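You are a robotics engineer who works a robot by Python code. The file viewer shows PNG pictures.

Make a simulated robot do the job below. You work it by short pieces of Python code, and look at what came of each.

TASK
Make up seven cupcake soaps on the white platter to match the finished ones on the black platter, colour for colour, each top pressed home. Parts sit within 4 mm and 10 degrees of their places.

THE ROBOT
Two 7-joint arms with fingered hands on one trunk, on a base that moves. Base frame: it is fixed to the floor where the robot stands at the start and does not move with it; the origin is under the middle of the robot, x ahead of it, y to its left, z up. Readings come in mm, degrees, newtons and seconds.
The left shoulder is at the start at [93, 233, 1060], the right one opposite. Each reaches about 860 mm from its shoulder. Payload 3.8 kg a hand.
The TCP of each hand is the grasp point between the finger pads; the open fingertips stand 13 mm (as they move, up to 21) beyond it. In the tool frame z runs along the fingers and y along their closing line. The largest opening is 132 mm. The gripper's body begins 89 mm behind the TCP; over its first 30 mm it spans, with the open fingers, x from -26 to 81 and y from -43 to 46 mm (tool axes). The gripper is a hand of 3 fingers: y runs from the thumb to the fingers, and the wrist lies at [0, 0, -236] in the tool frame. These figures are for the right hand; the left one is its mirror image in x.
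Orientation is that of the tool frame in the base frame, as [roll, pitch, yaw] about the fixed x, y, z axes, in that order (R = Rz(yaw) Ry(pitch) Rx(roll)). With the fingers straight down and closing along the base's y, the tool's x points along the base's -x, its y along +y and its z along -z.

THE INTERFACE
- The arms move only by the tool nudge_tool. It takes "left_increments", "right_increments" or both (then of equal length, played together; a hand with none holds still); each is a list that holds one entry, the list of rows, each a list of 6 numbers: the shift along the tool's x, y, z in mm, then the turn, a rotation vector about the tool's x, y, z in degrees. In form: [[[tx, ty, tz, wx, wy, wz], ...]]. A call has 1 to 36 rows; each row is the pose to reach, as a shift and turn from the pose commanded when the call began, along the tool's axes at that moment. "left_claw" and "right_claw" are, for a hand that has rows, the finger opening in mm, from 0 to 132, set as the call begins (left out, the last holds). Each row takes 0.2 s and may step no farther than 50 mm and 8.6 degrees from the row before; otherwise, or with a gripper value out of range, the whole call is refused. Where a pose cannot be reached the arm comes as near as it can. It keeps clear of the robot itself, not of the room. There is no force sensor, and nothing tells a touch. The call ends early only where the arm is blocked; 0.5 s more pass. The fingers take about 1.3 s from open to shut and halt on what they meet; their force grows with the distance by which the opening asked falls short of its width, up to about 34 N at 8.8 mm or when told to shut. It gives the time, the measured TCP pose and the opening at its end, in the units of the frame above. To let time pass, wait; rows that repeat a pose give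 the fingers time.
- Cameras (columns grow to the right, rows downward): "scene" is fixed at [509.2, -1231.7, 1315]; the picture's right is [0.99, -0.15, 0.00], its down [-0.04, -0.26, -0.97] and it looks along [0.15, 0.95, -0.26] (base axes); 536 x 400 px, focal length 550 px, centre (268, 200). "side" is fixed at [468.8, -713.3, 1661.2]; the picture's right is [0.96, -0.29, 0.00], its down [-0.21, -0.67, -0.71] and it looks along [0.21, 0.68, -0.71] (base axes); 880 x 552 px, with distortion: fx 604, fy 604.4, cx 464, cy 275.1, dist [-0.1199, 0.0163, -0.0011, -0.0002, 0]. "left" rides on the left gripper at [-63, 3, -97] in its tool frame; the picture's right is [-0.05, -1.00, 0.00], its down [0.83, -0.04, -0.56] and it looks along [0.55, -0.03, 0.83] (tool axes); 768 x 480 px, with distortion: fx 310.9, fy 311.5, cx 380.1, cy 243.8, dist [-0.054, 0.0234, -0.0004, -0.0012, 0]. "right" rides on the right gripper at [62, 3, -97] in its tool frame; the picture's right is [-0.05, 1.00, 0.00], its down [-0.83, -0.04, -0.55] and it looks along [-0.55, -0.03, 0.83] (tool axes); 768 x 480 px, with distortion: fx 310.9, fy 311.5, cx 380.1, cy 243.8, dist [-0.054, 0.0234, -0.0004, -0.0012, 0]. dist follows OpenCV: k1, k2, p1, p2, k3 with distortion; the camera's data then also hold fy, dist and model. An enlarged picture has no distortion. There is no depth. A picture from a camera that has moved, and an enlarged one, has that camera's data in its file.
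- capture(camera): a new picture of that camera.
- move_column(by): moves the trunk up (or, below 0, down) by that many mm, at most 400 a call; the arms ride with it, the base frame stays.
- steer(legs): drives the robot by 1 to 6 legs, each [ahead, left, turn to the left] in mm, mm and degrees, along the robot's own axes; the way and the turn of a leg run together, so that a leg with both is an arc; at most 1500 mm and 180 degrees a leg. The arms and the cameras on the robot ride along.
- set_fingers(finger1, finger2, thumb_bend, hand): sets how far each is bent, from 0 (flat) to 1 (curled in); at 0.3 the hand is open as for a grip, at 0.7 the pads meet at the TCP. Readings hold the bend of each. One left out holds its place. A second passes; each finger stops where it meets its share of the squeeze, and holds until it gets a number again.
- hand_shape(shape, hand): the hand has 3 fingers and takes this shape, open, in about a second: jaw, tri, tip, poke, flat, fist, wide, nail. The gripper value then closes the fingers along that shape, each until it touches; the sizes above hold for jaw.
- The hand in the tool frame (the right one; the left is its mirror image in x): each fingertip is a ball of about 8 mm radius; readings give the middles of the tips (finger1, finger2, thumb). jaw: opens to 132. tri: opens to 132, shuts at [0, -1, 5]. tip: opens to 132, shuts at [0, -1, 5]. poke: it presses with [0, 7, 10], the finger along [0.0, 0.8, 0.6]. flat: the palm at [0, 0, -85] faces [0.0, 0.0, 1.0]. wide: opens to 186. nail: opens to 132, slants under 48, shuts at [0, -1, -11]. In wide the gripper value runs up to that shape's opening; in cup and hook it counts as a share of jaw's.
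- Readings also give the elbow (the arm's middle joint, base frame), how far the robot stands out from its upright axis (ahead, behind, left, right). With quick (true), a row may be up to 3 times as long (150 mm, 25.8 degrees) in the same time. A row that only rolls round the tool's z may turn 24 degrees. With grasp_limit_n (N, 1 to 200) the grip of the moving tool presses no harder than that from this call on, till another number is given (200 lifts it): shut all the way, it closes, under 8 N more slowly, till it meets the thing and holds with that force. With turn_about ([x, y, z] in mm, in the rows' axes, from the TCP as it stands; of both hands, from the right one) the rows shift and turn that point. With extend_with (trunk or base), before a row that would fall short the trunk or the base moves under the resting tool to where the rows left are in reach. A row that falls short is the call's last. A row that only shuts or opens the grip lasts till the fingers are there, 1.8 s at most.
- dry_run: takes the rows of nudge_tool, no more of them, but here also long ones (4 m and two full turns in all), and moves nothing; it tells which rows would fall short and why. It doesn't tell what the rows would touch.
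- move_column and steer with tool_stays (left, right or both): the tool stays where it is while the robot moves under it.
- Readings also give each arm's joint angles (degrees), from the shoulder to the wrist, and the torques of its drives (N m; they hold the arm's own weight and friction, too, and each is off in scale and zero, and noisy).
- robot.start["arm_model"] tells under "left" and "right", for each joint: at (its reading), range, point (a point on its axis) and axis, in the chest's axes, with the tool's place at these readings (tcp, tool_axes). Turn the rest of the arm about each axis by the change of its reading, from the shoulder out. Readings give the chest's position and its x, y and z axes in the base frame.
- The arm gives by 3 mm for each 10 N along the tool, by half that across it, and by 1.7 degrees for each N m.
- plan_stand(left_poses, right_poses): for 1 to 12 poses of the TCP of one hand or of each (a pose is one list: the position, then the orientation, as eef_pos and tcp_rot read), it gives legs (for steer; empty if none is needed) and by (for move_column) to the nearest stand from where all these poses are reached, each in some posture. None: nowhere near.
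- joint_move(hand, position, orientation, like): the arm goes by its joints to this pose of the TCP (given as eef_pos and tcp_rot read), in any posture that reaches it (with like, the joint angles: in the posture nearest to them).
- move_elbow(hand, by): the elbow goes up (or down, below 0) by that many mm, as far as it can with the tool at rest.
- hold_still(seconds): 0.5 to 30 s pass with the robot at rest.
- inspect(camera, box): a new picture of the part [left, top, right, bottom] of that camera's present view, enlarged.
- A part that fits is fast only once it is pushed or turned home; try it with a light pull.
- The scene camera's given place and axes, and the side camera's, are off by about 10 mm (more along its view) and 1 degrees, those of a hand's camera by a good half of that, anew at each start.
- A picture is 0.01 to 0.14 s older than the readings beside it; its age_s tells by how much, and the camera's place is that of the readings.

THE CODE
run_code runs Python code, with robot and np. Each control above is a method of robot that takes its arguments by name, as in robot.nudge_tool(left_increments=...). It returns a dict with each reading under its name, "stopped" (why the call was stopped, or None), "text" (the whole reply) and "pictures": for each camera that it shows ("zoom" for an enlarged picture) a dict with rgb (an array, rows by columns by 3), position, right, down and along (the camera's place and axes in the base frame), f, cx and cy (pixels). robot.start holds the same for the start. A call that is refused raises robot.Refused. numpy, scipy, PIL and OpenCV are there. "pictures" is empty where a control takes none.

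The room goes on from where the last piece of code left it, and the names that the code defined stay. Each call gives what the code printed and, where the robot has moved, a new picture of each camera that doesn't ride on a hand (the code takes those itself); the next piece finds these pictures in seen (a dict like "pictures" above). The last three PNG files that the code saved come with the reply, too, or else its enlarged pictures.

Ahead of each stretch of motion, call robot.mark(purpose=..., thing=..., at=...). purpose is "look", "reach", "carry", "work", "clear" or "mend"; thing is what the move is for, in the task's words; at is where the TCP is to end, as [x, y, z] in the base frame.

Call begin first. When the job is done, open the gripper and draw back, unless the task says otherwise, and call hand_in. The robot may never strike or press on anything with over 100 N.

Request:
begin()

```text
The code runs in /workdir/runs/start0.
time_s: 0.0
left_eef_pos: [434.5, 68.8, 1065.6]
left_tcp_rot: [180.0, -0.1, 180.0]
left_opening: 132.0
left_shape: jaw
left_bend: [0.3, 0.3, 0.3]
left_fingertips: [[-12.3, 73.7, 5.4], [12.0, 73.7, 5.0], [-0.1, -75.0, 4.6]]
left_joint angles: [130.4, 51.6, -53.6, 98.8, -66.9, 114.9, -5.1]
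left_joint torques: [17.22, 3.36, 4.22, -0.67, 0.08, 0.03, -0.01]
left_elbow: [383.5, 329.8, 1163.7]
right_eef_pos: [315.4, -196.8, 1165.8]
right_tcp_rot: [179.9, 0.1, -180.0]
right_opening: 131.7
right_shape: jaw
right_bend: [0.3, 0.3, 0.3]
right_fingertips: [[12.6, 73.9, 4.8], [-12.1, 73.7, 5.3], [-0.5, -74.9, 3.6]]
right_joint angles: [29.5, 146.7, 42.6, 101.2, -26.6, 102.6, 140.5]
right_joint torques: [4.77, 4.36, 3.39, -5.07, 0.05, 0.01, 0.0]
right_elbow: [122.3, -406.4, 1309.4]
trunk travel left (down, up): [-350.0, 132.0]
robot x, y, heading: [1.8, 1.0, -0.0]
stands out: [521.0, 280.0, 401.0, 486.0]
chest position: [46.2, -0.1, 1049.5]
chest axes: [[0.874, 0.0, -0.4859], [0.0, 1.0, 0.0], [0.4859, 0.0, 0.874]]
at 0 s; pictures: scene, side
```

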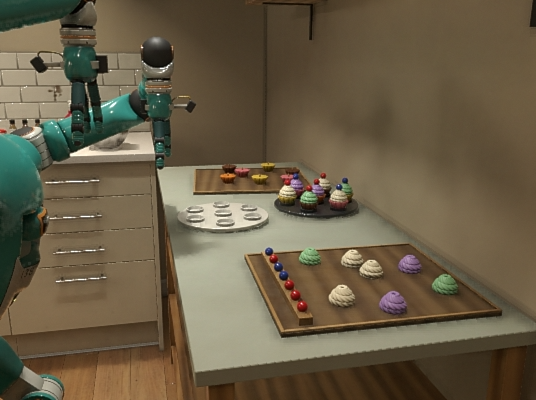

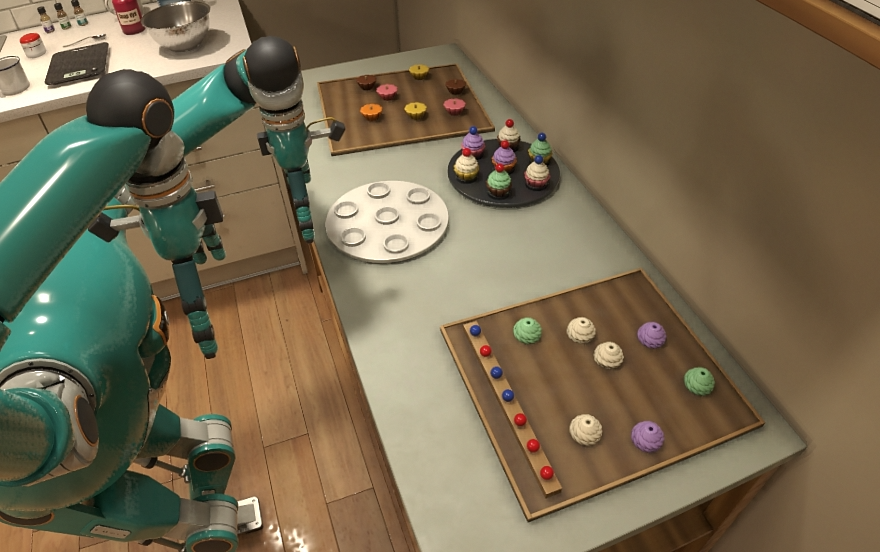

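```python
from PIL import Image
import json
print(robot.start.keys())
for k,v in robot.start.items():
    if k not in('pictures',): print(k, v)
print({k:{a:b for a,b in v.items() if a!='rgb'} for k,v in robot.start['pictures'].items()})
def save(p,n):
    Image.fromarray(np.asarray(p['rgb']).astype(np.uint8)).save(n)
r=robot.inspect(camera='side',box=[435,110,575,215]); save(r['pictures']['zoom'],'a.png'); z1=r['pictures']['zoom']
print({a:b for a,b in z1.items() if a!='rgb'}, z1['rgb'].shape)
r=robot.inspect(camera='scene',box=[265,165,365,225]); save(r['pictures']['zoom'],'b.png'); z2=r['pictures']['zoom']
r=robot.inspect(camera='side',box=[335,50,485,140]); save(r['pictures']['zoom'],'c.png'); z3=r['pictures']['zoom']
```

```text
dict_keys(['stopped', 'text', 'time_s', 'left_eef_pos', 'left_tcp_rot', 'left_opening', 'left_shape', 'left_bend', 'left_fingertips', 'left_joint angles', 'left_joint torques', 'left_elbow', 'right_eef_pos', 'right_tcp_rot', 'right_opening', 'right_shape', 'right_bend', 'right_fingertips', 'right_joint angles', 'right_joint torques', 'right_elbow', 'trunk travel left (down, up)', 'robot x, y, heading', 'stands out', 'chest position', 'chest axes', 'pictures', 'arm_model'])
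stopped None
text time_s: 0.0
left_eef_pos: [434.5, 68.8, 1065.6]
left_tcp_rot: [180.0, -0.1, 180.0]
left_opening: 132.0
left_shape: jaw
left_bend: [0.3, 0.3, 0.3]
left_fingertips: [[-12.3, 73.7, 5.4], [12.0, 73.7, 5.0], [-0.1, -75.0, 4.6]]
left_joint angles: [130.4, 51.6, -53.6, 98.8, -66.9, 114.9, -5.1]
left_joint torques: [17.22, 3.36, 4.22, -0.67, 0.08, 0.03, -0.01]
left_elbow: [383.5, 329.8, 1163.7]
right_eef_pos: [315.4, -196.8, 1165.8]
right_tcp_rot: [179.9, 0.1, -180.0]
right_opening: 131.7
right_shape: jaw
right_bend: [0.3, 0.3, 0.3]
right_fingertips: [[12.6, 73.9, 4.8], [-12.1, 73.7, 5.3], [-0.5, -74.9, 3.6]]
right_joint angles: [29.5, 146.7, 42.6, 101.2, -26.6, 102.6, 140.5]
right_joint torques: [4.77, 4.36, 3.39, -5.07, 0.05, 0.01, 0.0]
right_elbow: [122.3, -406.4, 1309.4]
trunk travel left (down, up): [-350.0, 132.0]
robot x, y, heading: [1.8, 1.0, -0.0]
stands out: [521.0, 280.0, 401.0, 486.0]
chest position: [46.2, -0.1, 1049.5]
chest axes: [[0.874, 0.0, -0.4859], [0.0, 1.0, 0.0], [0.4859, 0.0, 0.874]]
time_s 0.0
left_eef_pos [434.5, 68.8, 1065.6]
left_tcp_rot [180.0, -0.1, 180.0]
left_opening 132.0
left_shape jaw
left_bend [0.3, 0.3, 0.3]
left_fingertips [[-12.3, 73.7, 5.4], [12.0, 73.7, 5.0], [-0.1, -75.0, 4.6]]
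left_joint angles [130.4, 51.6, -53.6, 98.8, -66.9, 114.9, -5.1]
left_joint torques [17.22, 3.36, 4.22, -0.67, 0.08, 0.03, -0.01]
left_elbow [383.5, 329.8, 1163.7]
right_eef_pos [315.4, -196.8, 1165.8]
right_tcp_rot [179.9, 0.1, -180.0]
right_opening 131.7
right_shape jaw
right_bend [0.3, 0.3, 0.3]
right_fingertips [[12.6, 73.9, 4.8], [-12.1, 73.7, 5.3], [-0.5, -74.9, 3.6]]
right_joint angles [29.5, 146.7, 42.6, 101.2, -26.6, 102.6, 140.5]
right_joint torques [4.77, 4.36, 3.39, -5.07, 0.05, 0.01, 0.0]
right_elbow [122.3, -406.4, 1309.4]
trunk travel left (down, up) [-350.0, 132.0]
robot x, y, heading [1.8, 1.0, -0.0]
stands out [521.0, 280.0, 401.0, 486.0]
chest position [46.2, -0.1, 1049.5]
chest axes [[0.874, 0.0, -0.4859], [0.0, 1.0, 0.0], [0.4859, 0.0, 0.874]]
arm_model {'left': {'at': [130.37, 51.64, -53.56, 98.77, -66.9, 114.94, -5.13], 'range': [[-66.0, 170.0], [-23.0, 147.0], [-147.0, 147.0], [2.0, 144.0], [-164.0, 164.0], [-115.0, 115.0], [-172.0, 172.0]], 'point': [[20.0, 173.9, 0.0], [35.5, 233.0, 32.1], [96.3, 270.0, 97.6], [237.0, 331.1, 265.8], [242.4, 252.4, 326.9], [215.4, 69.7, 409.6], [242.1, 69.7, 361.5]], 'axis': [[0.0, -0.9553, -0.2955], [-0.6478, -0.2251, 0.7278], [-0.6282, -0.3826, -0.6775], [0.7771, -0.3512, -0.5223], [0.1334, 0.9029, -0.4086], [0.8707, 0.0902, 0.4836], [-0.4856, 0.0003, 0.8742]], 'slides': [False, False, False, False, False, False, False], 'tcp': [330.2, 69.6, 203.0], 'tool_axes': [[-0.8742, -0.0008, -0.4856], [-0.0005, 1.0, -0.0007], [0.4856, -0.0003, -0.8742]]}, 'right': {'at': [29.46, 146.68, 42.62, 101.18, -26.57, 102.58, 140.48], 'range': [[-66.0, 170.0], [-23.0, 147.0], [-147.0, 147.0], [2.0, 144.0], [-164.0, 164.0], [-115.0, 115.0], [-172.0, 172.0]], 'point': [[20.0, -173.9, 0.0], [30.0, -242.1, 2.5], [-0.2, -297.6, 75.7],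 [-59.5, -407.8, 265.9], [-24.7, -349.1, 338.7], [63.7, -197.0, 438.7], [90.5, -196.9, 390.6]], 'axis': [[0.0, -0.9553, 0.2955], [-0.8707, -0.1454, -0.4699], [-0.3128, -0.5737, 0.757], [-0.8689, 0.4947, 0.0159], [0.437, 0.7516, 0.4941], [-0.6732, 0.6376, -0.3745], [0.4871, 0.0012, -0.8734]], 'slides': [False, False, False, False, False, False, False], 'tcp': [178.8, -196.7, 232.2], 'tool_axes': [[-0.8734, 0.0017, -0.487], [0.0009, 1.0, 0.0019], [0.4871, 0.0012, -0.8734]]}}
{'scene': {'position': array([  509.2, -1231.7,  1315. ]), 'right': array([ 0.9886, -0.1503,  0.    ]), 'down': array([-0.0393, -0.2583, -0.9653]), 'along': array([ 0.1451,  0.9543, -0.2612]), 'f': 549.5, 'cx': 268.0, 'cy': 200.0, 'age_s': 0.037}, 'right': {'position': array([ 252. , -193.2, 1261.5]), 'right': array([0.0538, 0.9986, 0.0019]), 'down': array([ 0.8307, -0.0459,  0.5548]), 'along': array([ 0.5541, -0.0284, -0.832 ]), 'f': 310.9, 'cx': 380.1, 'cy': 243.8, 'fy': 311.5, 'dist': array([-0.054 ,  0.0234, -0.0004, -0.0012,  0.    ]), 'model': 'radial', 'age_s': 0.043}, 'left': {'position': array([ 495.9,   73.2, 1162.9]), 'right': array([ 0.0541, -0.9985, -0.0017]), 'down': array([-0.8308, -0.0459,  0.5548]), 'along': array([-0.554 , -0.0287, -0.832 ]), 'f': 310.9, 'cx': 380.1, 'cy': 243.8, 'fy': 311.5, 'dist': array([-0.054 ,  0.0234, -0.0004, -0.0012,  0.    ]), 'model': 'radial', 'age_s': 0.021}, 'side': {'position': array([ 468.8, -713.3, 1661.2]), 'right': array([ 0.956 , -0.2934,  0.    ]), 'down': array([-0.207 , -0.6744, -0.7087]), 'along': array([ 0.208 ,  0.6775, -0.7055]), 'f': 604.0, 'cx': 464.0, 'cy': 275.1, 'fy': 604.4, 'dist': array([-0.1199,  0.0163, -0.0011, -0.0002,  0.    ]), 'model': 'radial', 'age_s': 0.043}}
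{'position': array([ 468.8, -713.3, 1661.2]), 'right': array([ 0.956 , -0.2934,  0.    ]), 'down': array([-0.207 , -0.6744, -0.7087]), 'along': array([ 0.208 ,  0.6775, -0.7055]), 'f': 3100.4, 'cx': 226.4, 'cy': 856.9, 'age_s': 0.043} (548, 880, 3)
at 0 s; pictures: a.png, b.png, c.png
```

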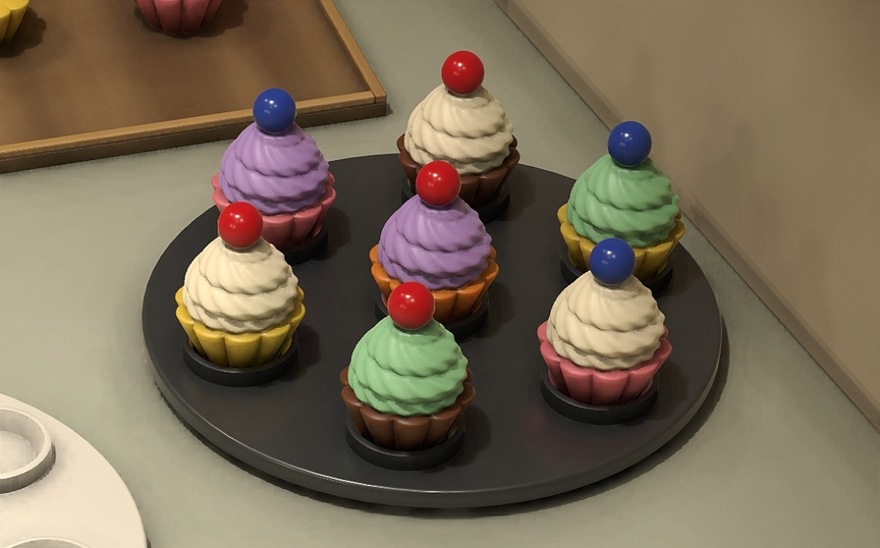

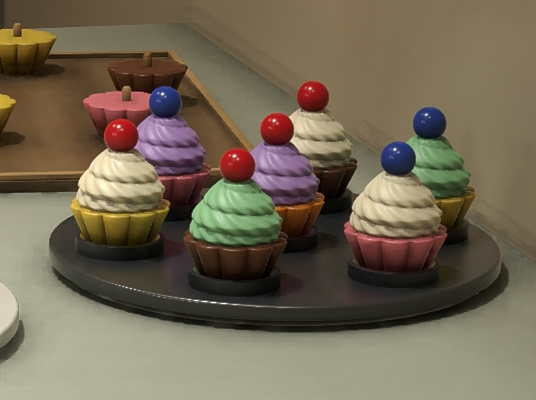

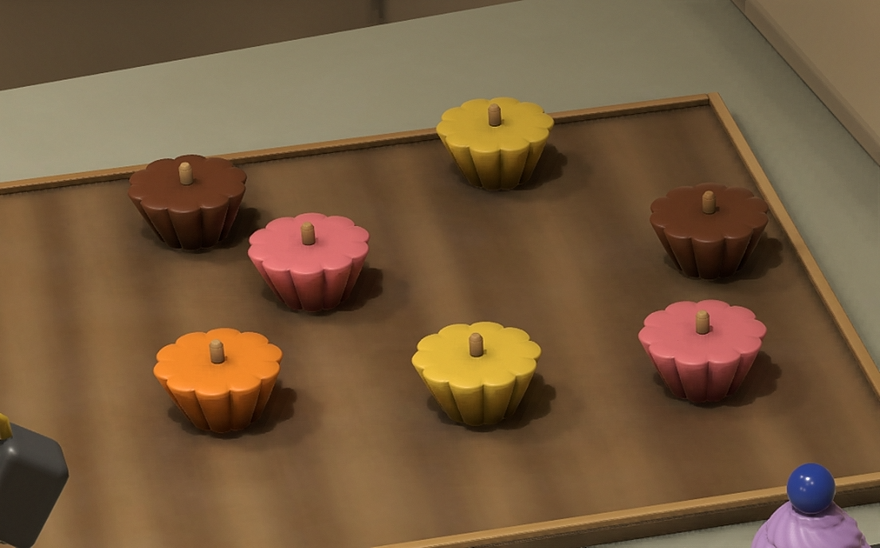

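```python
r=robot.inspect(camera='side',box=[315,170,460,270]); save(r['pictures']['zoom'],'a.png'); z4=r['pictures']['zoom']
r=robot.inspect(camera='side',box=[450,305,650,485]); save(r['pictures']['zoom'],'b.png'); z5=r['pictures']['zoom']
r=robot.inspect(camera='scene',box=[255,235,385,325]); save(r['pictures']['zoom'],'c.png'); z6=r['pictures']['zoom']
```

```text
at 0 s; pictures: a.png, b.png, c.png
```

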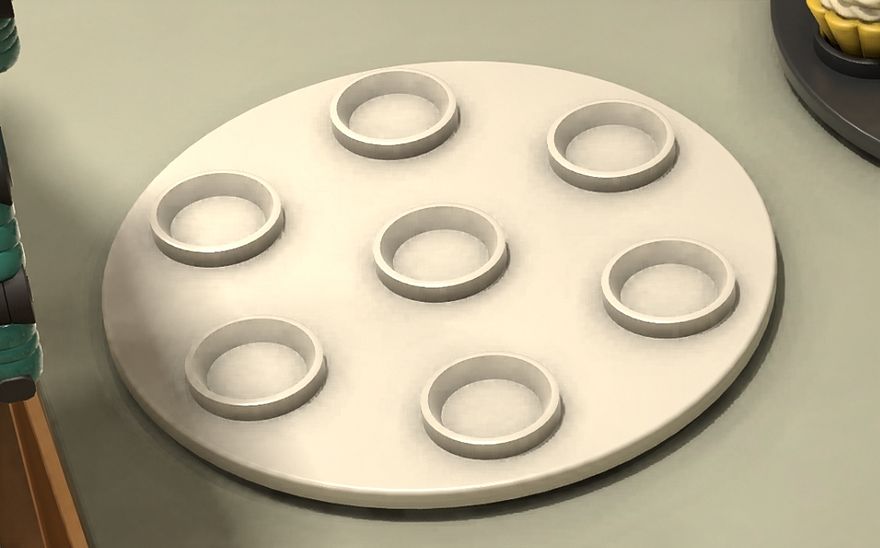

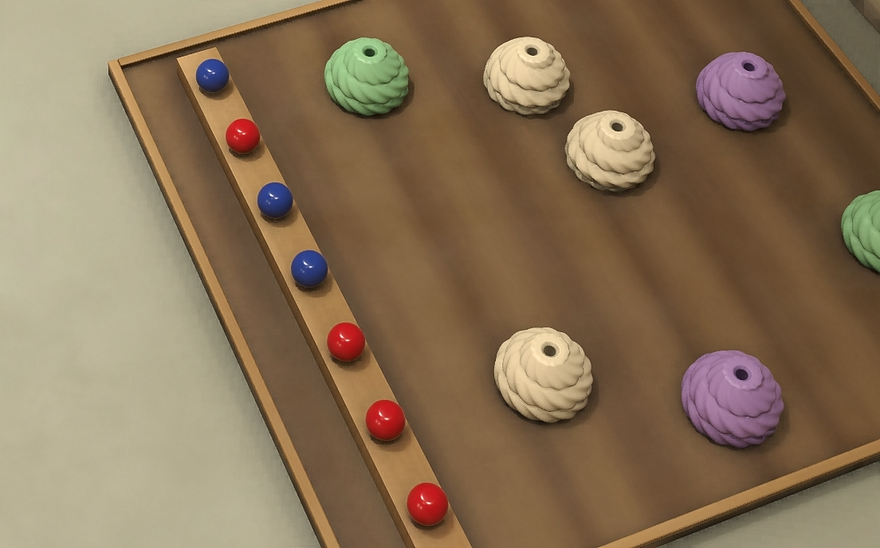

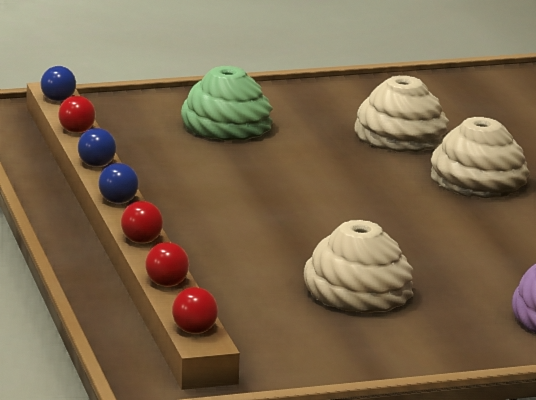

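```python
r=robot.capture(camera='left'); save(r['pictures']['left'],'a.png')
r=robot.capture(camera='right'); save(r['pictures']['right'],'b.png'); pr0=r['pictures']['right']
r=robot.inspect(camera='scene',box=[170,155,310,240]); save(r['pictures']['zoom'],'c.png'); z7=r['pictures']['zoom']
```

```text
at 0 s; pictures: a.png, b.png, c.png
```

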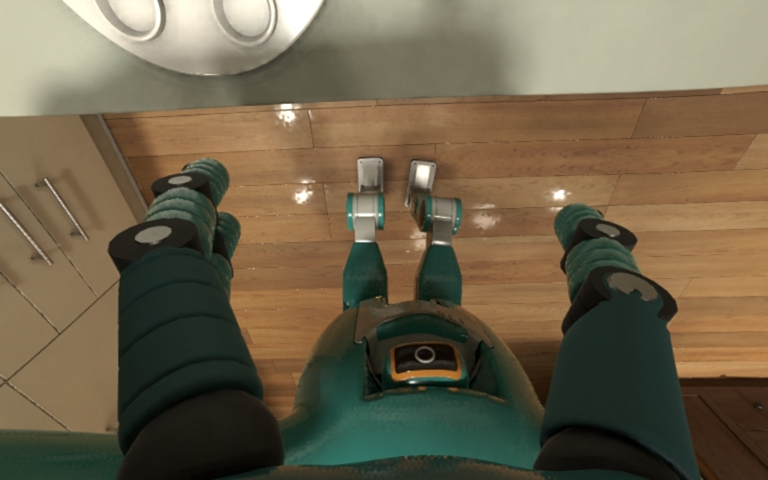

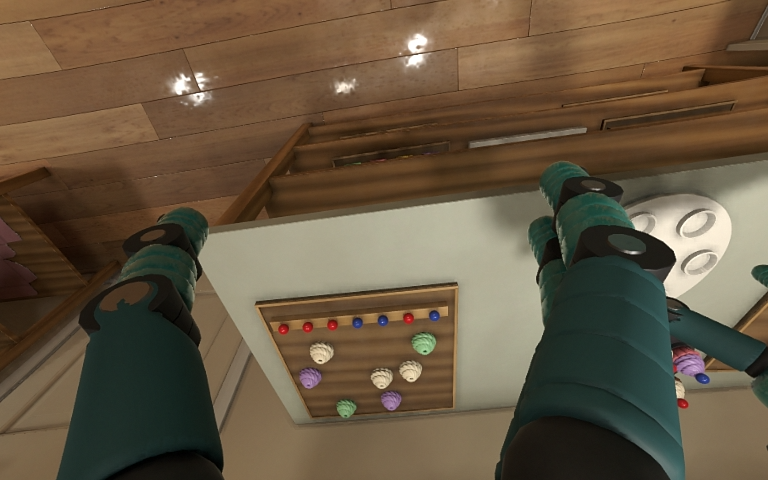

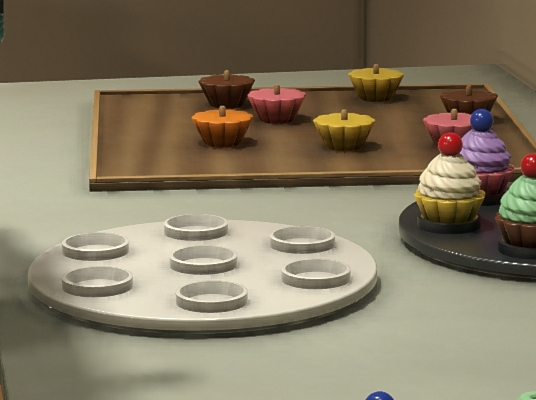

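```python
import cv2
from scipy.spatial.transform import Rotation as Rot
from scipy.optimize import least_squares
def camR(p): return np.array([p['right'],p['down'],p['along']],float)
def norm_xy(p,u,v):
    if p.get('dist') is not None:
        K=np.array([[p['f'],0,p['cx']],[0,p.get('fy',p['f']),p['cy']],[0,0,1]],float)
        return cv2.undistortPointsIter(np.array([[[u,v]]],float),K,np.array(p['dist'],float),None,None,(3,100,1e-9))[0,0]
    return np.array([(u-p['cx'])/p['f'],(v-p['cy'])/p.get('fy',p['f'])])
def ray(p,u,v):
    x,y=norm_xy(p,u,v); d=camR(p).T@np.array([x,y,1]); return np.array(p['position'],float),d/np.linalg.norm(d)
def tri(rays):
    A=np.zeros((3,3));b=np.zeros(3)
    for o,d in rays:
        M=np.eye(3)-np.outer(d,d);A+=M;b+=M@o
    X=np.linalg.solve(A,b)
    return X,[round(float(np.linalg.norm(np.cross(X-o,d))),1) for o,d in rays]
def onz(p,u,v,z):
    o,d=ray(p,u,v); return o+d*(z-o[2])/d[2]
def proj(p,X):
    c=camR(p)@(np.array(X,float)-p['position']); x,y=c[0]/c[2],c[1]/c[2]
    if p.get('dist') is not None:
        k1,k2,p1,p2,k3=p['dist']; r2=x*x+y*y; s=1+k1*r2+k2*r2*r2+k3*r2**3
        x,y=x*s+2*p1*x*y+p2*(r2+2*x*x), y*s+p1*(r2+2*y*y)+2*p2*x*y
    return np.array([p['f']*x+p['cx'],p.get('fy',p['f'])*y+p['cy']])
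np.set_printoptions(precision=1,suppress=True,linewidth=150)
# berries on rack
side_b=[(212,75),(243,135),(275,200),(309,268),(346,341),(385,420),(427,503)]
scene_b=[(58,83),(77,114),(97,147),(118,182),(142,221),(167,264),(195,310)]
right_b=[(434,315),(408,318),(383,320),(358,322),(333,324),(308,326),(283,328)]
for a,b,c in zip(side_b,scene_b,right_b):
    print(tri([ray(z5,*a),ray(z6,*b)]), tri([ray(z5,*a),ray(z6,*b),ray(pr0,*c)]))
print('model berries')
for a,b in zip([(240,225),(274,110),(463,73),(629,143),(612,261),(411,305),(438,183)],[(121,135),(165,102),(313,97),(429,123),(398,158),(237,166),(277,129)]):
    print(tri([ray(z1,*a),ray(z2,*b)]))
print('rings')
for a,b in zip([(216,211),(394,107),(611,139),(669,281),(490,398),(256,361),(440,246)],[(95,242),(196,223),(302,235),(316,269),(212,291),(97,277),(203,255)]):
    print(tri([ray(z4,*a),ray(z7,*b)]))
print('pegs')
for a,b in zip([(185,165),(308,225),(217,343),(476,335),(494,106),(709,194),(702,313)],[(226,71),(277,86),(222,107),(344,110),(376,65),(469,86),(454,112)]):
    print(tri([ray(z3,*a),ray(z7,*b)]))
print('tops')
for a,b in zip([(369,51),(532,50),(617,126),(549,350)],[(226,71),(403,81),(481,123),(360,229)]):
    print(tri([ray(z5,*a),ray(z6,*b)]))
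r=robot.inspect(camera='right',box=[245,270,475,430]); save(r['pictures']['zoom'],'a.png'); z8=r['pictures']['zoom']
r=robot.inspect(camera='right',box=[610,170,768,320]); save(r['pictures']['zoom'],'b.png'); z9=r['pictures']['zoom']
r=robot.inspect(camera='left',box=[50,0,340,130]); save(r['pictures']['zoom'],'c.png'); z10=r['pictures']['zoom']
```

```text
(array([680.5, -98.7, 885.6]), [3.4, 3.4]) (array([ 674.4, -111.2,  886. ]), [9.4, 9.0, 15.8])
(array([ 683.7, -144. ,  885.1]), [3.2, 3.2]) (array([ 677.2, -157.4,  886.8]), [9.6, 8.5, 15.3])
(array([ 686.2, -190.3,  885.2]), [3.3, 3.3]) (array([ 679.8, -202.3,  886.5]), [9.1, 8.7, 14.9])
(array([ 688.7, -235.8,  885.3]), [3.2, 3.2]) (array([ 682.2, -247.2,  886.7]), [8.9, 8.7, 14.9])
(array([ 691.8, -281.3,  884.7]), [3.3, 3.3]) (array([ 684.9, -292.5,  886.6]), [9.0, 8.7, 14.8])
(array([ 694.4, -327. ,  884.1]), [3.2, 3.2]) (array([ 687.3, -338.2,  886.6]), [9.0, 8.6, 14.6])
(array([ 697.4, -372. ,  883.4]), [3.2, 3.2]) (array([ 689.7, -384. ,  887.2]), [9.6, 8.6, 14.8])
model berries
(array([803.5, 343. , 933.7]), [4.5, 4.5])
(array([845.4, 426.9, 932.3]), [4.7, 4.7])
(array([936.9, 434.9, 930.3]), [4.6, 4.6])
(array([986.3, 360. , 929.8]), [4.5, 4.5])
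(array([944.3, 276.4, 931.1]), [4.6, 4.6])
(array([853.4, 269.9, 931.9]), [4.3, 4.3])
(array([895. , 351.9, 931.6]), [4.6, 4.6])
rings
(array([526.3, 297.3, 879.7]), [3.2, 3.2])
(array([604.6, 344.3, 878.1]), [3.6, 3.6])
(array([682. , 300.1, 877.4]), [3.8, 3.8])
(array([681.6, 209.7, 877.3]), [3.7, 3.7])
(array([603.3, 163.4, 878.8]), [3.6, 3.6])
(array([525.9, 206.8, 879.7]), [2.9, 2.9])
(array([603.7, 252.8, 878.9]), [3.4, 3.4])
pegs
(array([668. , 835.9, 898.3]), [4.6, 4.6])
(array([711.9, 766.2, 895.9]), [4.5, 4.5])
(array([650.8, 667.3, 898.6]), [4.1, 4.1])
(array([761.1, 644.4, 896.8]), [4.3, 4.3])
(array([823.4, 860.4, 894.6]), [4.8, 4.8])
(array([897.7, 745.1, 893.9]), [4.7, 4.7])
(array([864. , 643.5, 891.5]), [4.4, 4.4])
tops
(array([ 769.3, -113.7,  892.8]), [3.5, 3.5])
(array([ 859.5, -138.7,  891. ]), [3.9, 3.9])
(array([ 880.8, -202.2,  890.5]), [3.9, 3.9])
(array([ 784.2, -318.7,  890.8]), [3.7, 3.7])
at 0 s; pictures: a.png, b.png, c.png
```

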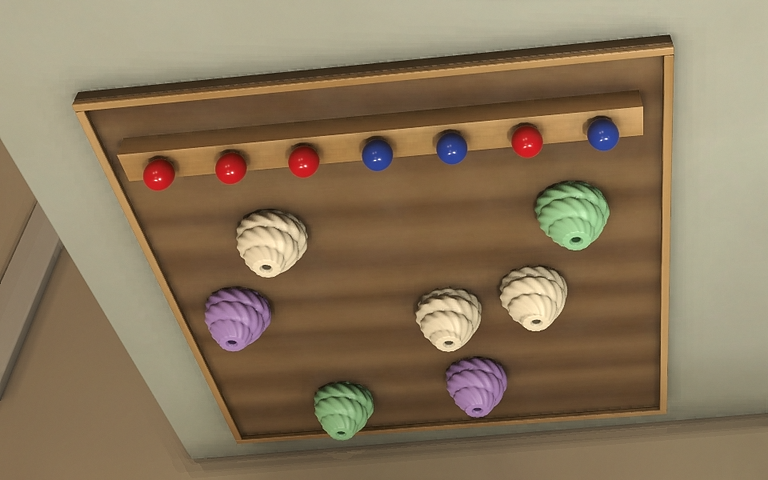

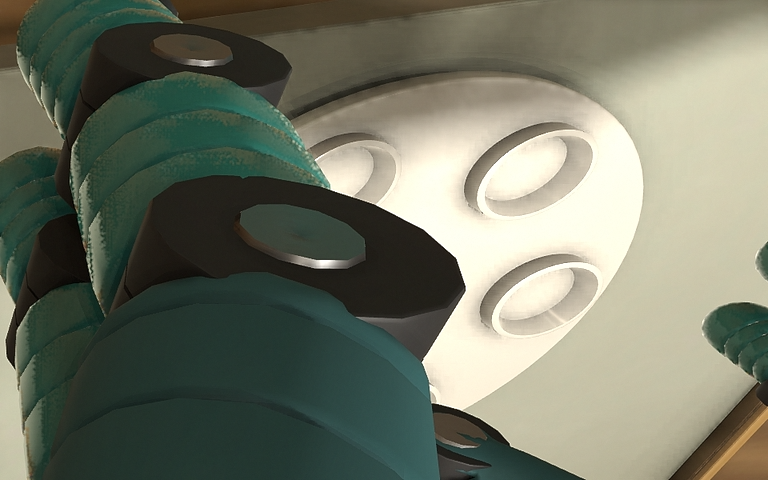

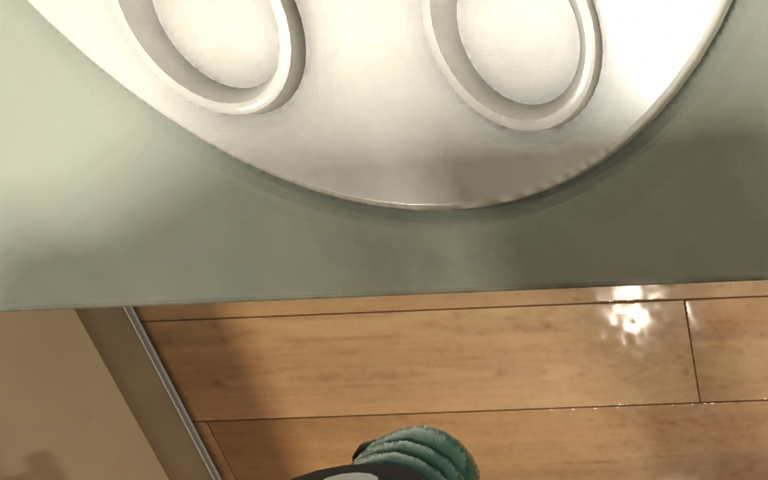

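```python
r=robot.inspect(camera='side',box=[560,300,730,465]); save(r['pictures']['zoom'],'a.png'); z11=r['pictures']['zoom']
r=robot.inspect(camera='scene',box=[365,240,475,322]); save(r['pictures']['zoom'],'b.png'); z12=r['pictures']['zoom']
r=robot.inspect(camera='scene',box=[320,272,368,312]); save(r['pictures']['zoom'],'c.png'); z13=r['pictures']['zoom']
for z in (z11,z12,z13): print(z['rgb'].shape,z['f'])
```

```text
(548, 880, 3) 1921.8
(400, 536, 3) 2677.5
(400, 536, 3) 5495.0
at 0 s; pictures: a.png, b.png, c.png
```

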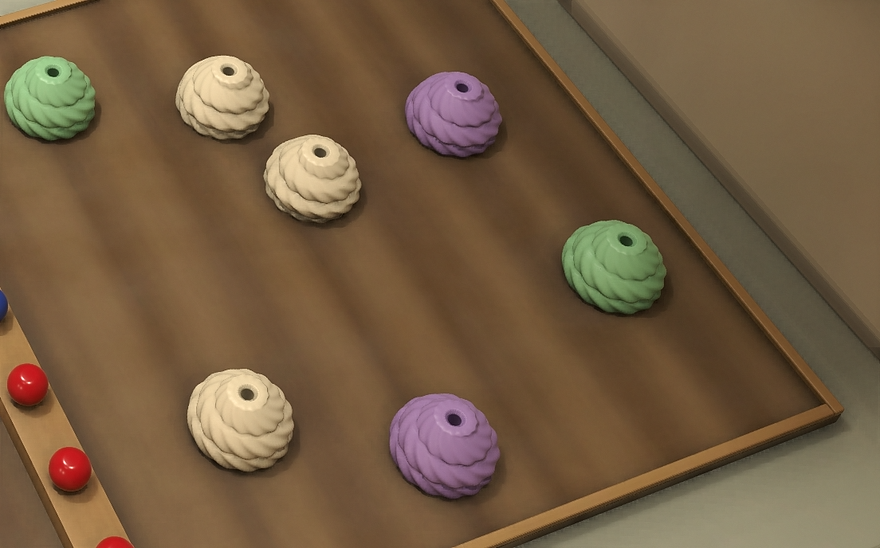

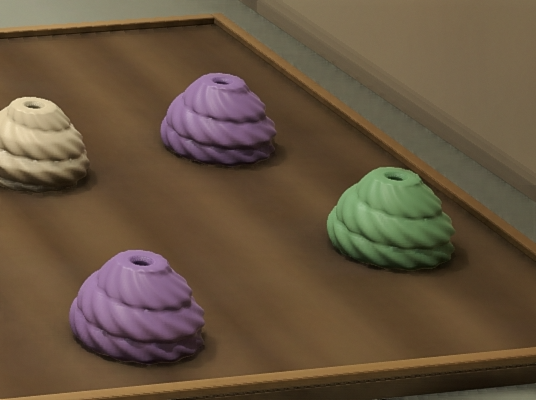

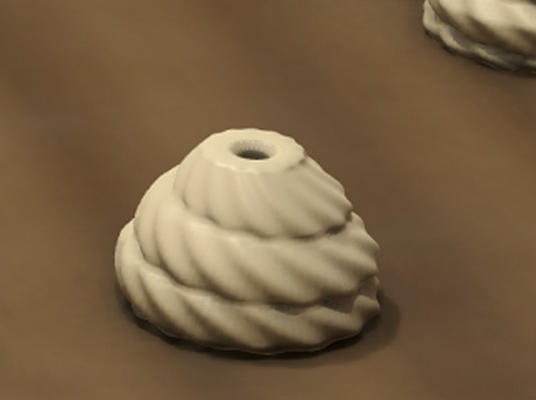

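```python
OBS=[]  # (cam, pic, u, v, name, sigma_px)
def meta(p): return {k:v for k,v in p.items() if k!='rgb'}
def add(cam,p,names,uvs,s=1.5):
    for n,uv in zip(names,uvs):
        if uv is not None: OBS.append((cam,meta(p),uv[0],uv[1],n,s))
B=['berry%d'%i for i in range(7)]
add('side',z5,B,side_b);add('scene',z6,B,scene_b)
add('right',z8,B,[(603,133),(527,141),(451,148),(377,154),(304,161),(231,167),(159,174)])
M=['mb%d'%i for i in range(7)]
add('side',z1,M,[(240,225),(274,110),(463,73),(629,143),(612,261),(411,305),(438,183)]);add('scene',z2,M,[(121,135),(165,102),(313,97),(429,123),(398,158),(237,166),(277,129)])
RG=['ring%d'%i for i in range(7)]  #0:150deg 1:90 2:30 3:-30 4:-90 5:210 6:centre
add('side',z4,RG,[(216,211),(394,107),(611,139),(669,281),(490,398),(256,361),(440,246)]);add('scene',z7,RG,[(95,242),(196,223),(302,235),(316,269),(212,291),(97,277),(203,255)])
add('right',z9,['ring0','ring1'],[(534,173),(545,298)],3)
PG=['peg%d'%i for i in range(7)] # brown,pink,orange,yellow,yellow,brown,pink
add('side',z3,PG,[(185,165),(308,225),(217,343),(476,335),(494,106),(709,194),(702,313)],2);add('scene',z7,PG,[(226,71),(277,86),(222,107),(344,110),(376,65),(469,86),(454,112)],2)
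TP=['top%d'%i for i in range(7)] # green,cream,cream,cream,purple,green,purple
add('side',z11,TP,[(53,71),(228,71),(320,152),(247,393),(461,87),(625,240),(455,419)])
add('scene',z6,TP[:4],[(226,71),(403,81),(481,123),(360,229)]); add('scene',z12,TP[4:],[(221,81),(395,177),(141,262)])
add('right',z8,TP,[(576,240),(537,321),(449,342),(266,268),(478,409),(341,432),(232,342)])
def corr(p,c):
    q=dict(p); R=camR(p); U,_,Vt=np.linalg.svd(R); R=U@Vt
    q['position']=np.array(p['position'])+R.T@c[:3]
    R2=Rot.from_rotvec(np.radians(c[3:6])).as_matrix()@R
    q['right'],q['down'],q['along']=R2
    return q
CAL={c:np.zeros(6) for c in('side','scene','left','right')}
PT={}
def group(n): return n.rstrip('0123456789')
SHAREDZ={'berry','mb','ring','peg','top'}
def bundle(verbose=True,extra=None):
    names=sorted({o[4] for o in OBS}); cams=list(CAL)
    for n in names:
        if n not in PT:
            rs=[ray(corr(o[1],CAL[o[0]]),o[2],o[3]) for o in OBS if o[4]==n]
            PT[n]=tri(rs)[0] if len(rs)>1 else rs[0][0]+rs[0][1]*(890-rs[0][0][2])/rs[0][1][2]
    x0=np.concatenate([CAL[c] for c in cams]+[PT[n] for n in names])
    pics={}
    for o in OBS: pics.setdefault((o[0],tuple(np.round(o[1]['position'],2)),tuple(np.round(o[1]['along'],4)),o[1]['f'],o[1]['cx'],o[1]['cy']),[]).append(o)
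    def res(x,det=False):
        C={c:x[6*i:6*i+6] for i,c in enumerate(cams)}; P=dict(zip(names,x[6*len(cams):].reshape(-1,3)))
        out=[];D=[]
        for k,os in pics.items():
            q=corr(os[0][1],C[k[0]])
            for o in os:
                e=proj(q,P[o[4]])-[o[2],o[3]]; out+=list(e/o[5]); D.append((o[0],o[4],e,o[5]))
        for c in cams:
            s=[8,8,14,.8,.8,.8] if c in('side','scene') else [4,4,6,.5,.5,.5]
            out+=list(C[c]/s)
        for g in {group(n) for n in names}:
            if g in SHAREDZ:
                zs=np.array([P[n][2] for n in names if group(n)==g]); out+=list((zs-zs.mean())/0.3)
        if extra: out+=list(extra(C,P))
        return D if det else np.array(out)
    s=least_squares(res,x0,loss='soft_l1',f_scale=2)
    for i,c in enumerate(cams): CAL[c]=s.x[6*i:6*i+6]
    for n,p in zip(names,s.x[6*len(cams):].reshape(-1,3)): PT[n]=p
    cov=np.linalg.pinv(s.jac.T@s.jac); sd=np.sqrt(np.diag(cov))
    if verbose:
        for i,c in enumerate(cams): print(c,np.round(CAL[c],2).tolist(),'sd',np.round(sd[6*i:6*i+6],2).tolist())
        for j,n in enumerate(names): print(n,PT[n],sd[6*len(cams)+3*j:6*len(cams)+3*j+3])
        D=res(s.x,True); print('rms/sigma',np.sqrt(np.mean([np.sum((d[2]/d[3])**2)/2 for d in D])))
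        for d in D:
            if np.linalg.norm(d[2])/d[3]>2.5: print('  big',d)
bundle()
S=corr(robot.start['pictures']['side'],CAL['side']); SC=corr(robot.start['pictures']['scene'],CAL['scene'])
print('table corners', tri([ray(S,806,449),ray(SC,536,331)]))
for uv in [(417,552),(366,400),(312,238),(303,69)]: print(onz(S,*uv,855))
print('foot',onz(S,260,512,10))
```

```text
side [-3.4, 5.73, -8.25, 0.6, 0.26, 0.55] sd [5.01, 5.7, 7.57, 0.32, 0.31, 0.3]
scene [-3.51, 5.76, 1.0, 0.14, 0.69, 0.68] sd [5.88, 5.31, 10.85, 0.15, 0.32, 0.19]
left [-0.0, 0.0, -0.0, 0.0, 0.0, 0.0] sd [4.0, 4.0, 6.0, 0.5, 0.5, 0.5]
right [1.38, 2.87, -0.89, 0.24, -0.09, -0.08] sd [3.97, 3.97, 5.12, 0.24, 0.29, 0.28]
berry0 [ 663.9 -117.9  885.5] [6.2 5.5 6.2]
berry1 [ 667.6 -163.   885.5] [6.1 5.2 6.2]
berry2 [ 670.7 -208.5  885.5] [6.  5.  6.2]
berry3 [ 673.8 -253.3  885.6] [5.9 4.9 6.2]
berry4 [ 677.3 -298.4  885.5] [5.8 4.8 6.2]
berry5 [ 680.4 -343.8  885.5] [5.8 4.8 6.2]
berry6 [ 683.8 -388.8  885.5] [5.7 4.9 6.2]
mb0 [778.8 316.7 932.2] [ 8.7 11.2  6.5]
mb1 [818.1 396.2 932.1] [ 9.5 12.5  6.5]
mb2 [906.7 401.6 932.1] [10.4 13.   6.5]
mb3 [956.2 329.1 932.1] [10.7 12.1  6.5]
mb4 [917.1 249.7 932.2] [ 9.9 10.8  6.5]
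mb5 [828.4 243.5 932.1] [ 8.9 10.3  6.5]
mb6 [867.7 323.1 932.1] [ 9.7 11.6  6.5]
peg0 [639.3 796.4 894.6] [ 9.9 20.6  7.5]
peg1 [682.8 725.  894.6] [ 9.9 19.4  7.5]
peg2 [624.9 634.3 894.6] [ 9.  17.4  7.5]
peg3 [733.3 610.  894.6] [ 9.8 17.4  7.5]
peg4 [790.1 813.7 894.6] [11.4 21.6  7.5]
peg5 [864.4 702.8 894.6] [11.7 19.7  7.5]
peg6 [832.  600.6 894.5] [10.8 17.6  7.5]
ring0 [506.9 273.6 875.4] [6.6 9.9 6.7]
ring1 [583.5 318.4 875.3] [ 7.2 10.6  6.7]
ring2 [660.3 274.9 875.4] [ 7.6 10.2  6.7]
ring3 [661.2 186.5 875.4] [7.3 9.  6.7]
ring4 [584.5 142.2 875.4] [6.5 8.3 6.7]
ring5 [507.7 185.  875.3] [6.3 8.7 6.7]
ring6 [584.  229.9 875.4] [6.9 9.4 6.7]
top0 [ 751.7 -132.5  893.5] [6.8 5.6 6.2]
top1 [ 839.9 -157.7  893.5] [7.6 5.8 6.2]
top2 [ 861.8 -219.8  893.5] [7.7 5.6 6.2]
top3 [ 768.7 -335.3  893.5] [6.5 5.1 6.2]
top4 [ 951.4 -202.2  893.5] [8.7 6.1 6.2]
top5 [ 979.7 -310.4  893.5] [8.8 5.9 6.2]
top6 [ 852.4 -373.6  893.5] [7.3 5.4 6.2]
rms/sigma 0.19124372654227262
table corners (array([1077.5, -464.4,  857. ]), [6.1, 6.1])
[ 486.3 -434.   855. ]
[ 465.4 -181.1  855. ]
[427.3 225.3 855. ]
[479.7 977.2 855. ]
foot [107.3  94.1  10. ]
at 0 s; pictures: none, as the robot has not moved
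```

```python
r=robot.inspect(camera='scene',box=[0,130,200,400]); save(r['pictures']['zoom'],'a.png'); z14=r['pictures']['zoom']
r=robot.inspect(camera='side',box=[0,230,420,552]); save(r['pictures']['zoom'],'b.png'); z15=r['pictures']['zoom']
for uv in [(150,300),(305,265)]: print('counter foot',onz(S,*uv,0))
print('counter corner', tri([ray(S,253,47),ray(SC,152,150)]))
def P6(n,z,yaw=180): return [float(PT[n][0]),float(PT[n][1]),z,180,0,yaw]
for lab,kw in [('bases',dict(left_poses=[P6('peg%d'%i,890) for i in range(7)]+[P6('ring%d'%i,900) for i in (0,2,3,4,5)])),
               ('tops',dict(right_poses=[P6('top%d'%i,875) for i in range(7)]+[P6('ring%d'%i,920) for i in (0,1,2,3,5)])),
               ('top5',dict(right_poses=[P6('top5',875)])),
               ('berries',dict(right_poses=[P6('berry%d'%i,890) for i in range(7)]+[P6('ring%d'%i,950) for i in (0,1,2,3,5)]))]:
    try:
        r=robot.plan_stand(**kw); print(lab,r['text'])
    except Exception as e: print(lab,e)
```

```text
counter foot [-257.6 1052.6    0. ]
counter foot [ 345.2 1074.6    0. ]
counter corner (array([ 343.3, 1065.1,  904.8]), [5.3, 5.3])
bases legs: [[75.0, 525.0, 0.0], [0.0, 0.0, -60.0]]
by: 0.0
tops legs: None
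by: None
top5 legs: [[150.0, -225.0, 0.0], [0.0, 0.0, 60.0]]
by: 0.0
berries legs: [[150.0, 150.0, 0.0], [0.0, 0.0, 30.0]]
by: 0.0
at 0 s; pictures: scene, side, a.png, b.png
```

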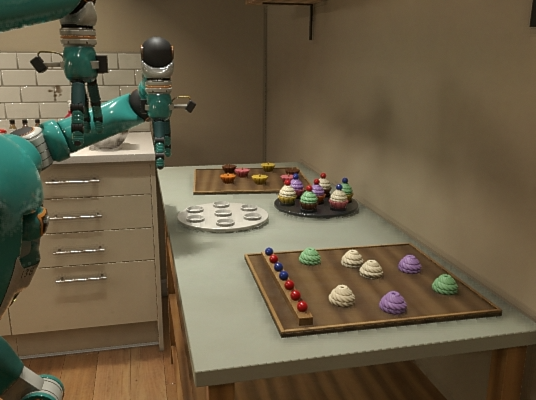

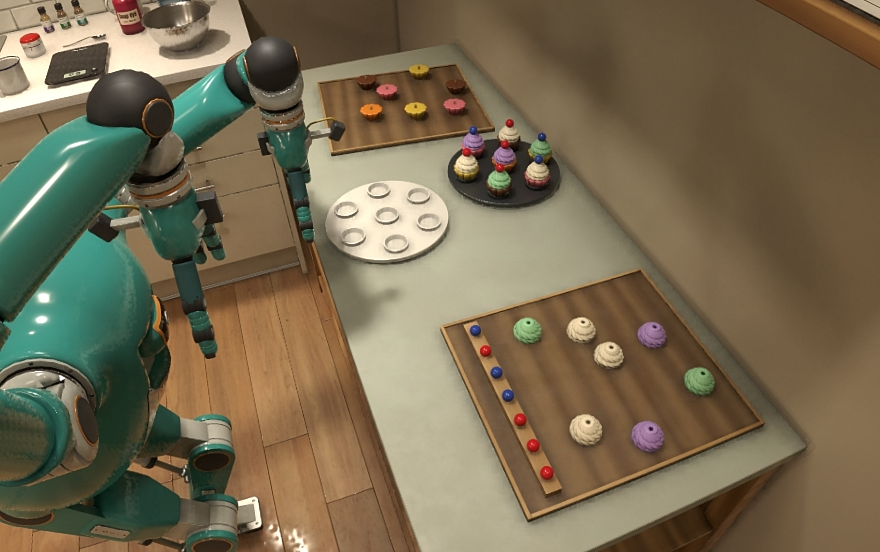

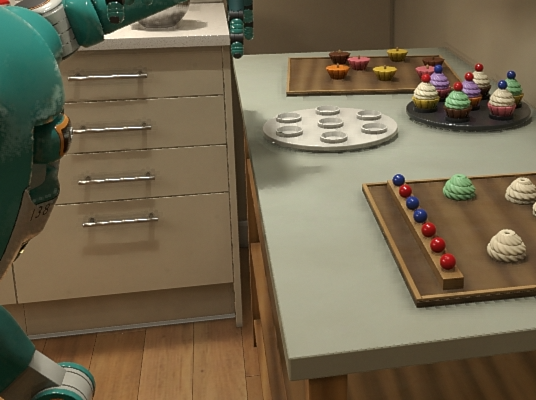

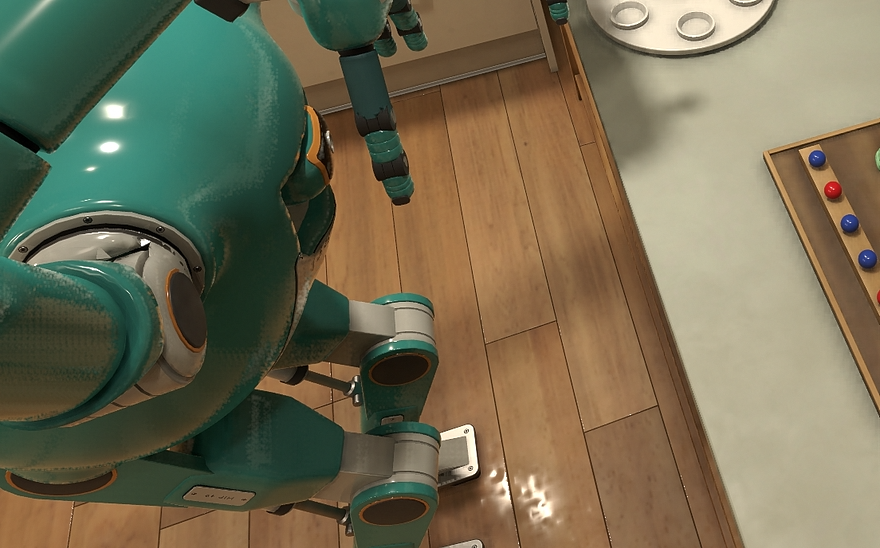

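```python
q=corr(z14,CAL['scene'])
def ony(p,u,v,y):
    o,d=ray(p,u,v); return o+d*(y-o[1])/d[1]
for uv in [(68,85),(72,130),(60,165),(58,200),(48,225),(20,255),(0,280)]: print(uv,ony(q,*uv,0),ony(q,*uv,-60))
print('knee',ony(q,96,385,90))
q2=corr(z15,CAL['side'])
print('knee side',ony(q2,437,325,90),ony(q2,442,455,-90))
print('cam',tri([ray(q,70,130),ray(q2,333,142)]))
AM=robot.start['arm_model']
def fk(hand,q,full=False):
    m=AM[hand]; R=np.eye(3); t=np.zeros(3); pts=[]
    for i in range(7):
        p=np.array(m['point'][i]); a=np.array(m['axis'][i]); a=a/np.linalg.norm(a)
        pts.append(R@p+t)
        Ri=Rot.from_rotvec(a*np.radians(q[i]-m['at'][i])).as_matrix()
        t=R@(p-Ri@p)+t; R=R@Ri
    tcp=R@np.array(m['tcp'])+t; TA=R@np.array(m['tool_axes']).T
    return (tcp,TA,pts) if full else (tcp,TA)
CH0=np.array(robot.start['chest position']); CA=np.array(robot.start['chest axes']).T
for h in('left','right'):
    t,A=fk(h,AM[h]['at']); print(CH0+CA@t, np.round(CA@A,2).tolist())
def Rz(a): return Rot.from_euler('z',a,degrees=True).as_matrix()
def Rrpy(e): return Rot.from_euler('xyz',e,degrees=True).as_matrix()
def ik(hand,pos,R,stand,q0,dz=0):
    Rb=Rz(stand[2]); c=Rb@(CH0-[1.8,1,0])+[stand[0],stand[1],dz]; A=Rb@CA
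    pt=A.T@(np.array(pos)-c); Rt=A.T@R
    rg=np.array(AM[hand]['range'])
    def f(q):
        t,TA=fk(hand,q); return np.concatenate([t-pt,300*Rot.from_matrix(TA@Rt.T).as_rotvec(),0.003*(q-q0)])
    s=least_squares(f,np.clip(q0,rg[:,0]+2.1,rg[:,1]-2.1),bounds=(rg[:,0]+2,rg[:,1]-2))
    t,TA,pts=fk(hand,s.x,True)
    return s.x,np.linalg.norm(s.fun[:6]),c+A@pts[3]
for h in('left','right'):
    for q1 in (0,30,60,90,120):
        qq=np.array(AM[h]['at']); qq[0]=q1; print(h,q1,CH0+CA@fk(h,qq,True)[2][1])
```

```text
(68, 85) [ 182.4    0.  1012.5] [ 198.2  -60.  1027. ]
(72, 130) [181.6   0.  942.5] [197.4 -60.  960.4]
(60, 165) [159.    0.  887.4] [175.9 -60.  908. ]
(58, 200) [150.5   0.  830.6] [167.8 -60.  853.9]
(48, 225) [131.8   0.  789.9] [150.  -60.  815.2]
(20, 255) [ 85.2   0.  741.7] [105.7 -60.  769.4]
(0, 280) [ 51.    0.  700.9] [ 73.2 -60.  730.5]
knee [154.8  90.  442.6]
knee side [152.1  90.  433.2] [144.7 -90.  394.2]
cam (array([182.1,  -4.6, 943.7]), [2.1, 2.1])
[ 433.4   69.5 1066.5] [[-1.0, -0.0, -0.0], [-0.0, 1.0, -0.0], [0.0, -0.0, -1.0]]
[ 315.3 -196.8 1165.6] [[-1.0, 0.0, 0.0], [0.0, 1.0, 0.0], [-0.0, 0.0, -1.0]]
left 0 [  63.7  242.8 1039.8]
left 30 [  73.9  242.  1037.1]
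left 60 [  83.8  239.8 1039.8]
left 90 [  91.   236.8 1046.9]
left 120 [  93.3  233.8 1056.8]
right 0 [  63.7 -243.  1039.8]
right 30 [  73.8 -242.2 1037.1]
right 60 [  83.8 -240.  1039.7]
right 90 [  90.9 -237.  1046.9]
right 120 [  93.3 -233.9 1056.7]
at 0 s; pictures: none, as the robot has not moved
```

```python
def zoom_at(cam,pic,X,w,h=None):
    u,v=proj(pic,X); h=h or w*0.7
    r=robot.inspect(camera=cam,box=[float(u-w/2),float(v-h/2),float(u+w/2),float(v+h/2)]); return r['pictures']['zoom']
from PIL import ImageDraw
def up(p,s):
    q=dict(p); q['rgb']=cv2.resize(np.asarray(p['rgb']),None,fx=s,fy=s,interpolation=cv2.INTER_CUBIC); q['f']=p['f']*s; q['cx']=p['cx']*s; q['cy']=p['cy']*s
    if 'fy' in p: q['fy']=p['fy']*s
    return q
def overlay(p,circles,name=None,col=(0,255,255)):
    im=Image.fromarray(np.asarray(p['rgb']).astype(np.uint8)); d=ImageDraw.Draw(im)
    for c,r in circles:
        if r==0:
            u,v=proj(p,c); d.line([u-4,v,u+4,v],fill=col); d.line([u,v-4,u,v+4],fill=col); continue
        for a in np.linspace(0,2*np.pi,48,endpoint=False):
            u,v=proj(p,np.array(c)+[r*np.cos(a),r*np.sin(a),0]); d.ellipse([u-.8,v-.8,u+.8,v+.8],fill=col)
    if name: im.save(name)
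    return im
def at(n,z): return np.array([PT[n][0],PT[n][1],z])
za=corr(zoom_at('scene',SC,PT['peg2']-[0,0,15],50),CAL['scene'])
overlay(up(za,1.6),[(at('peg2',885),27.5),(at('peg2',860),17.5),(PT['peg2'],0)],'a.png')
zb=corr(zoom_at('scene',SC,PT['mb5']-[0,0,30],56),CAL['scene'])
overlay(up(zb,1.6),[(at('mb5',890),27.5),(at('mb5',875.4),23.5),(at('mb5',867),23.5),(PT['mb5'],9.5)],'b.png')
zc=corr(z13,CAL['scene'])
overlay(up(zc,1.6),[(at('top3',860),23),(at('top3',893.5),9),(at('top3',893.5),3),(at('top3',869),24)],'c.png')
```

```text
at 0 s; pictures: a.png, b.png, c.png
```

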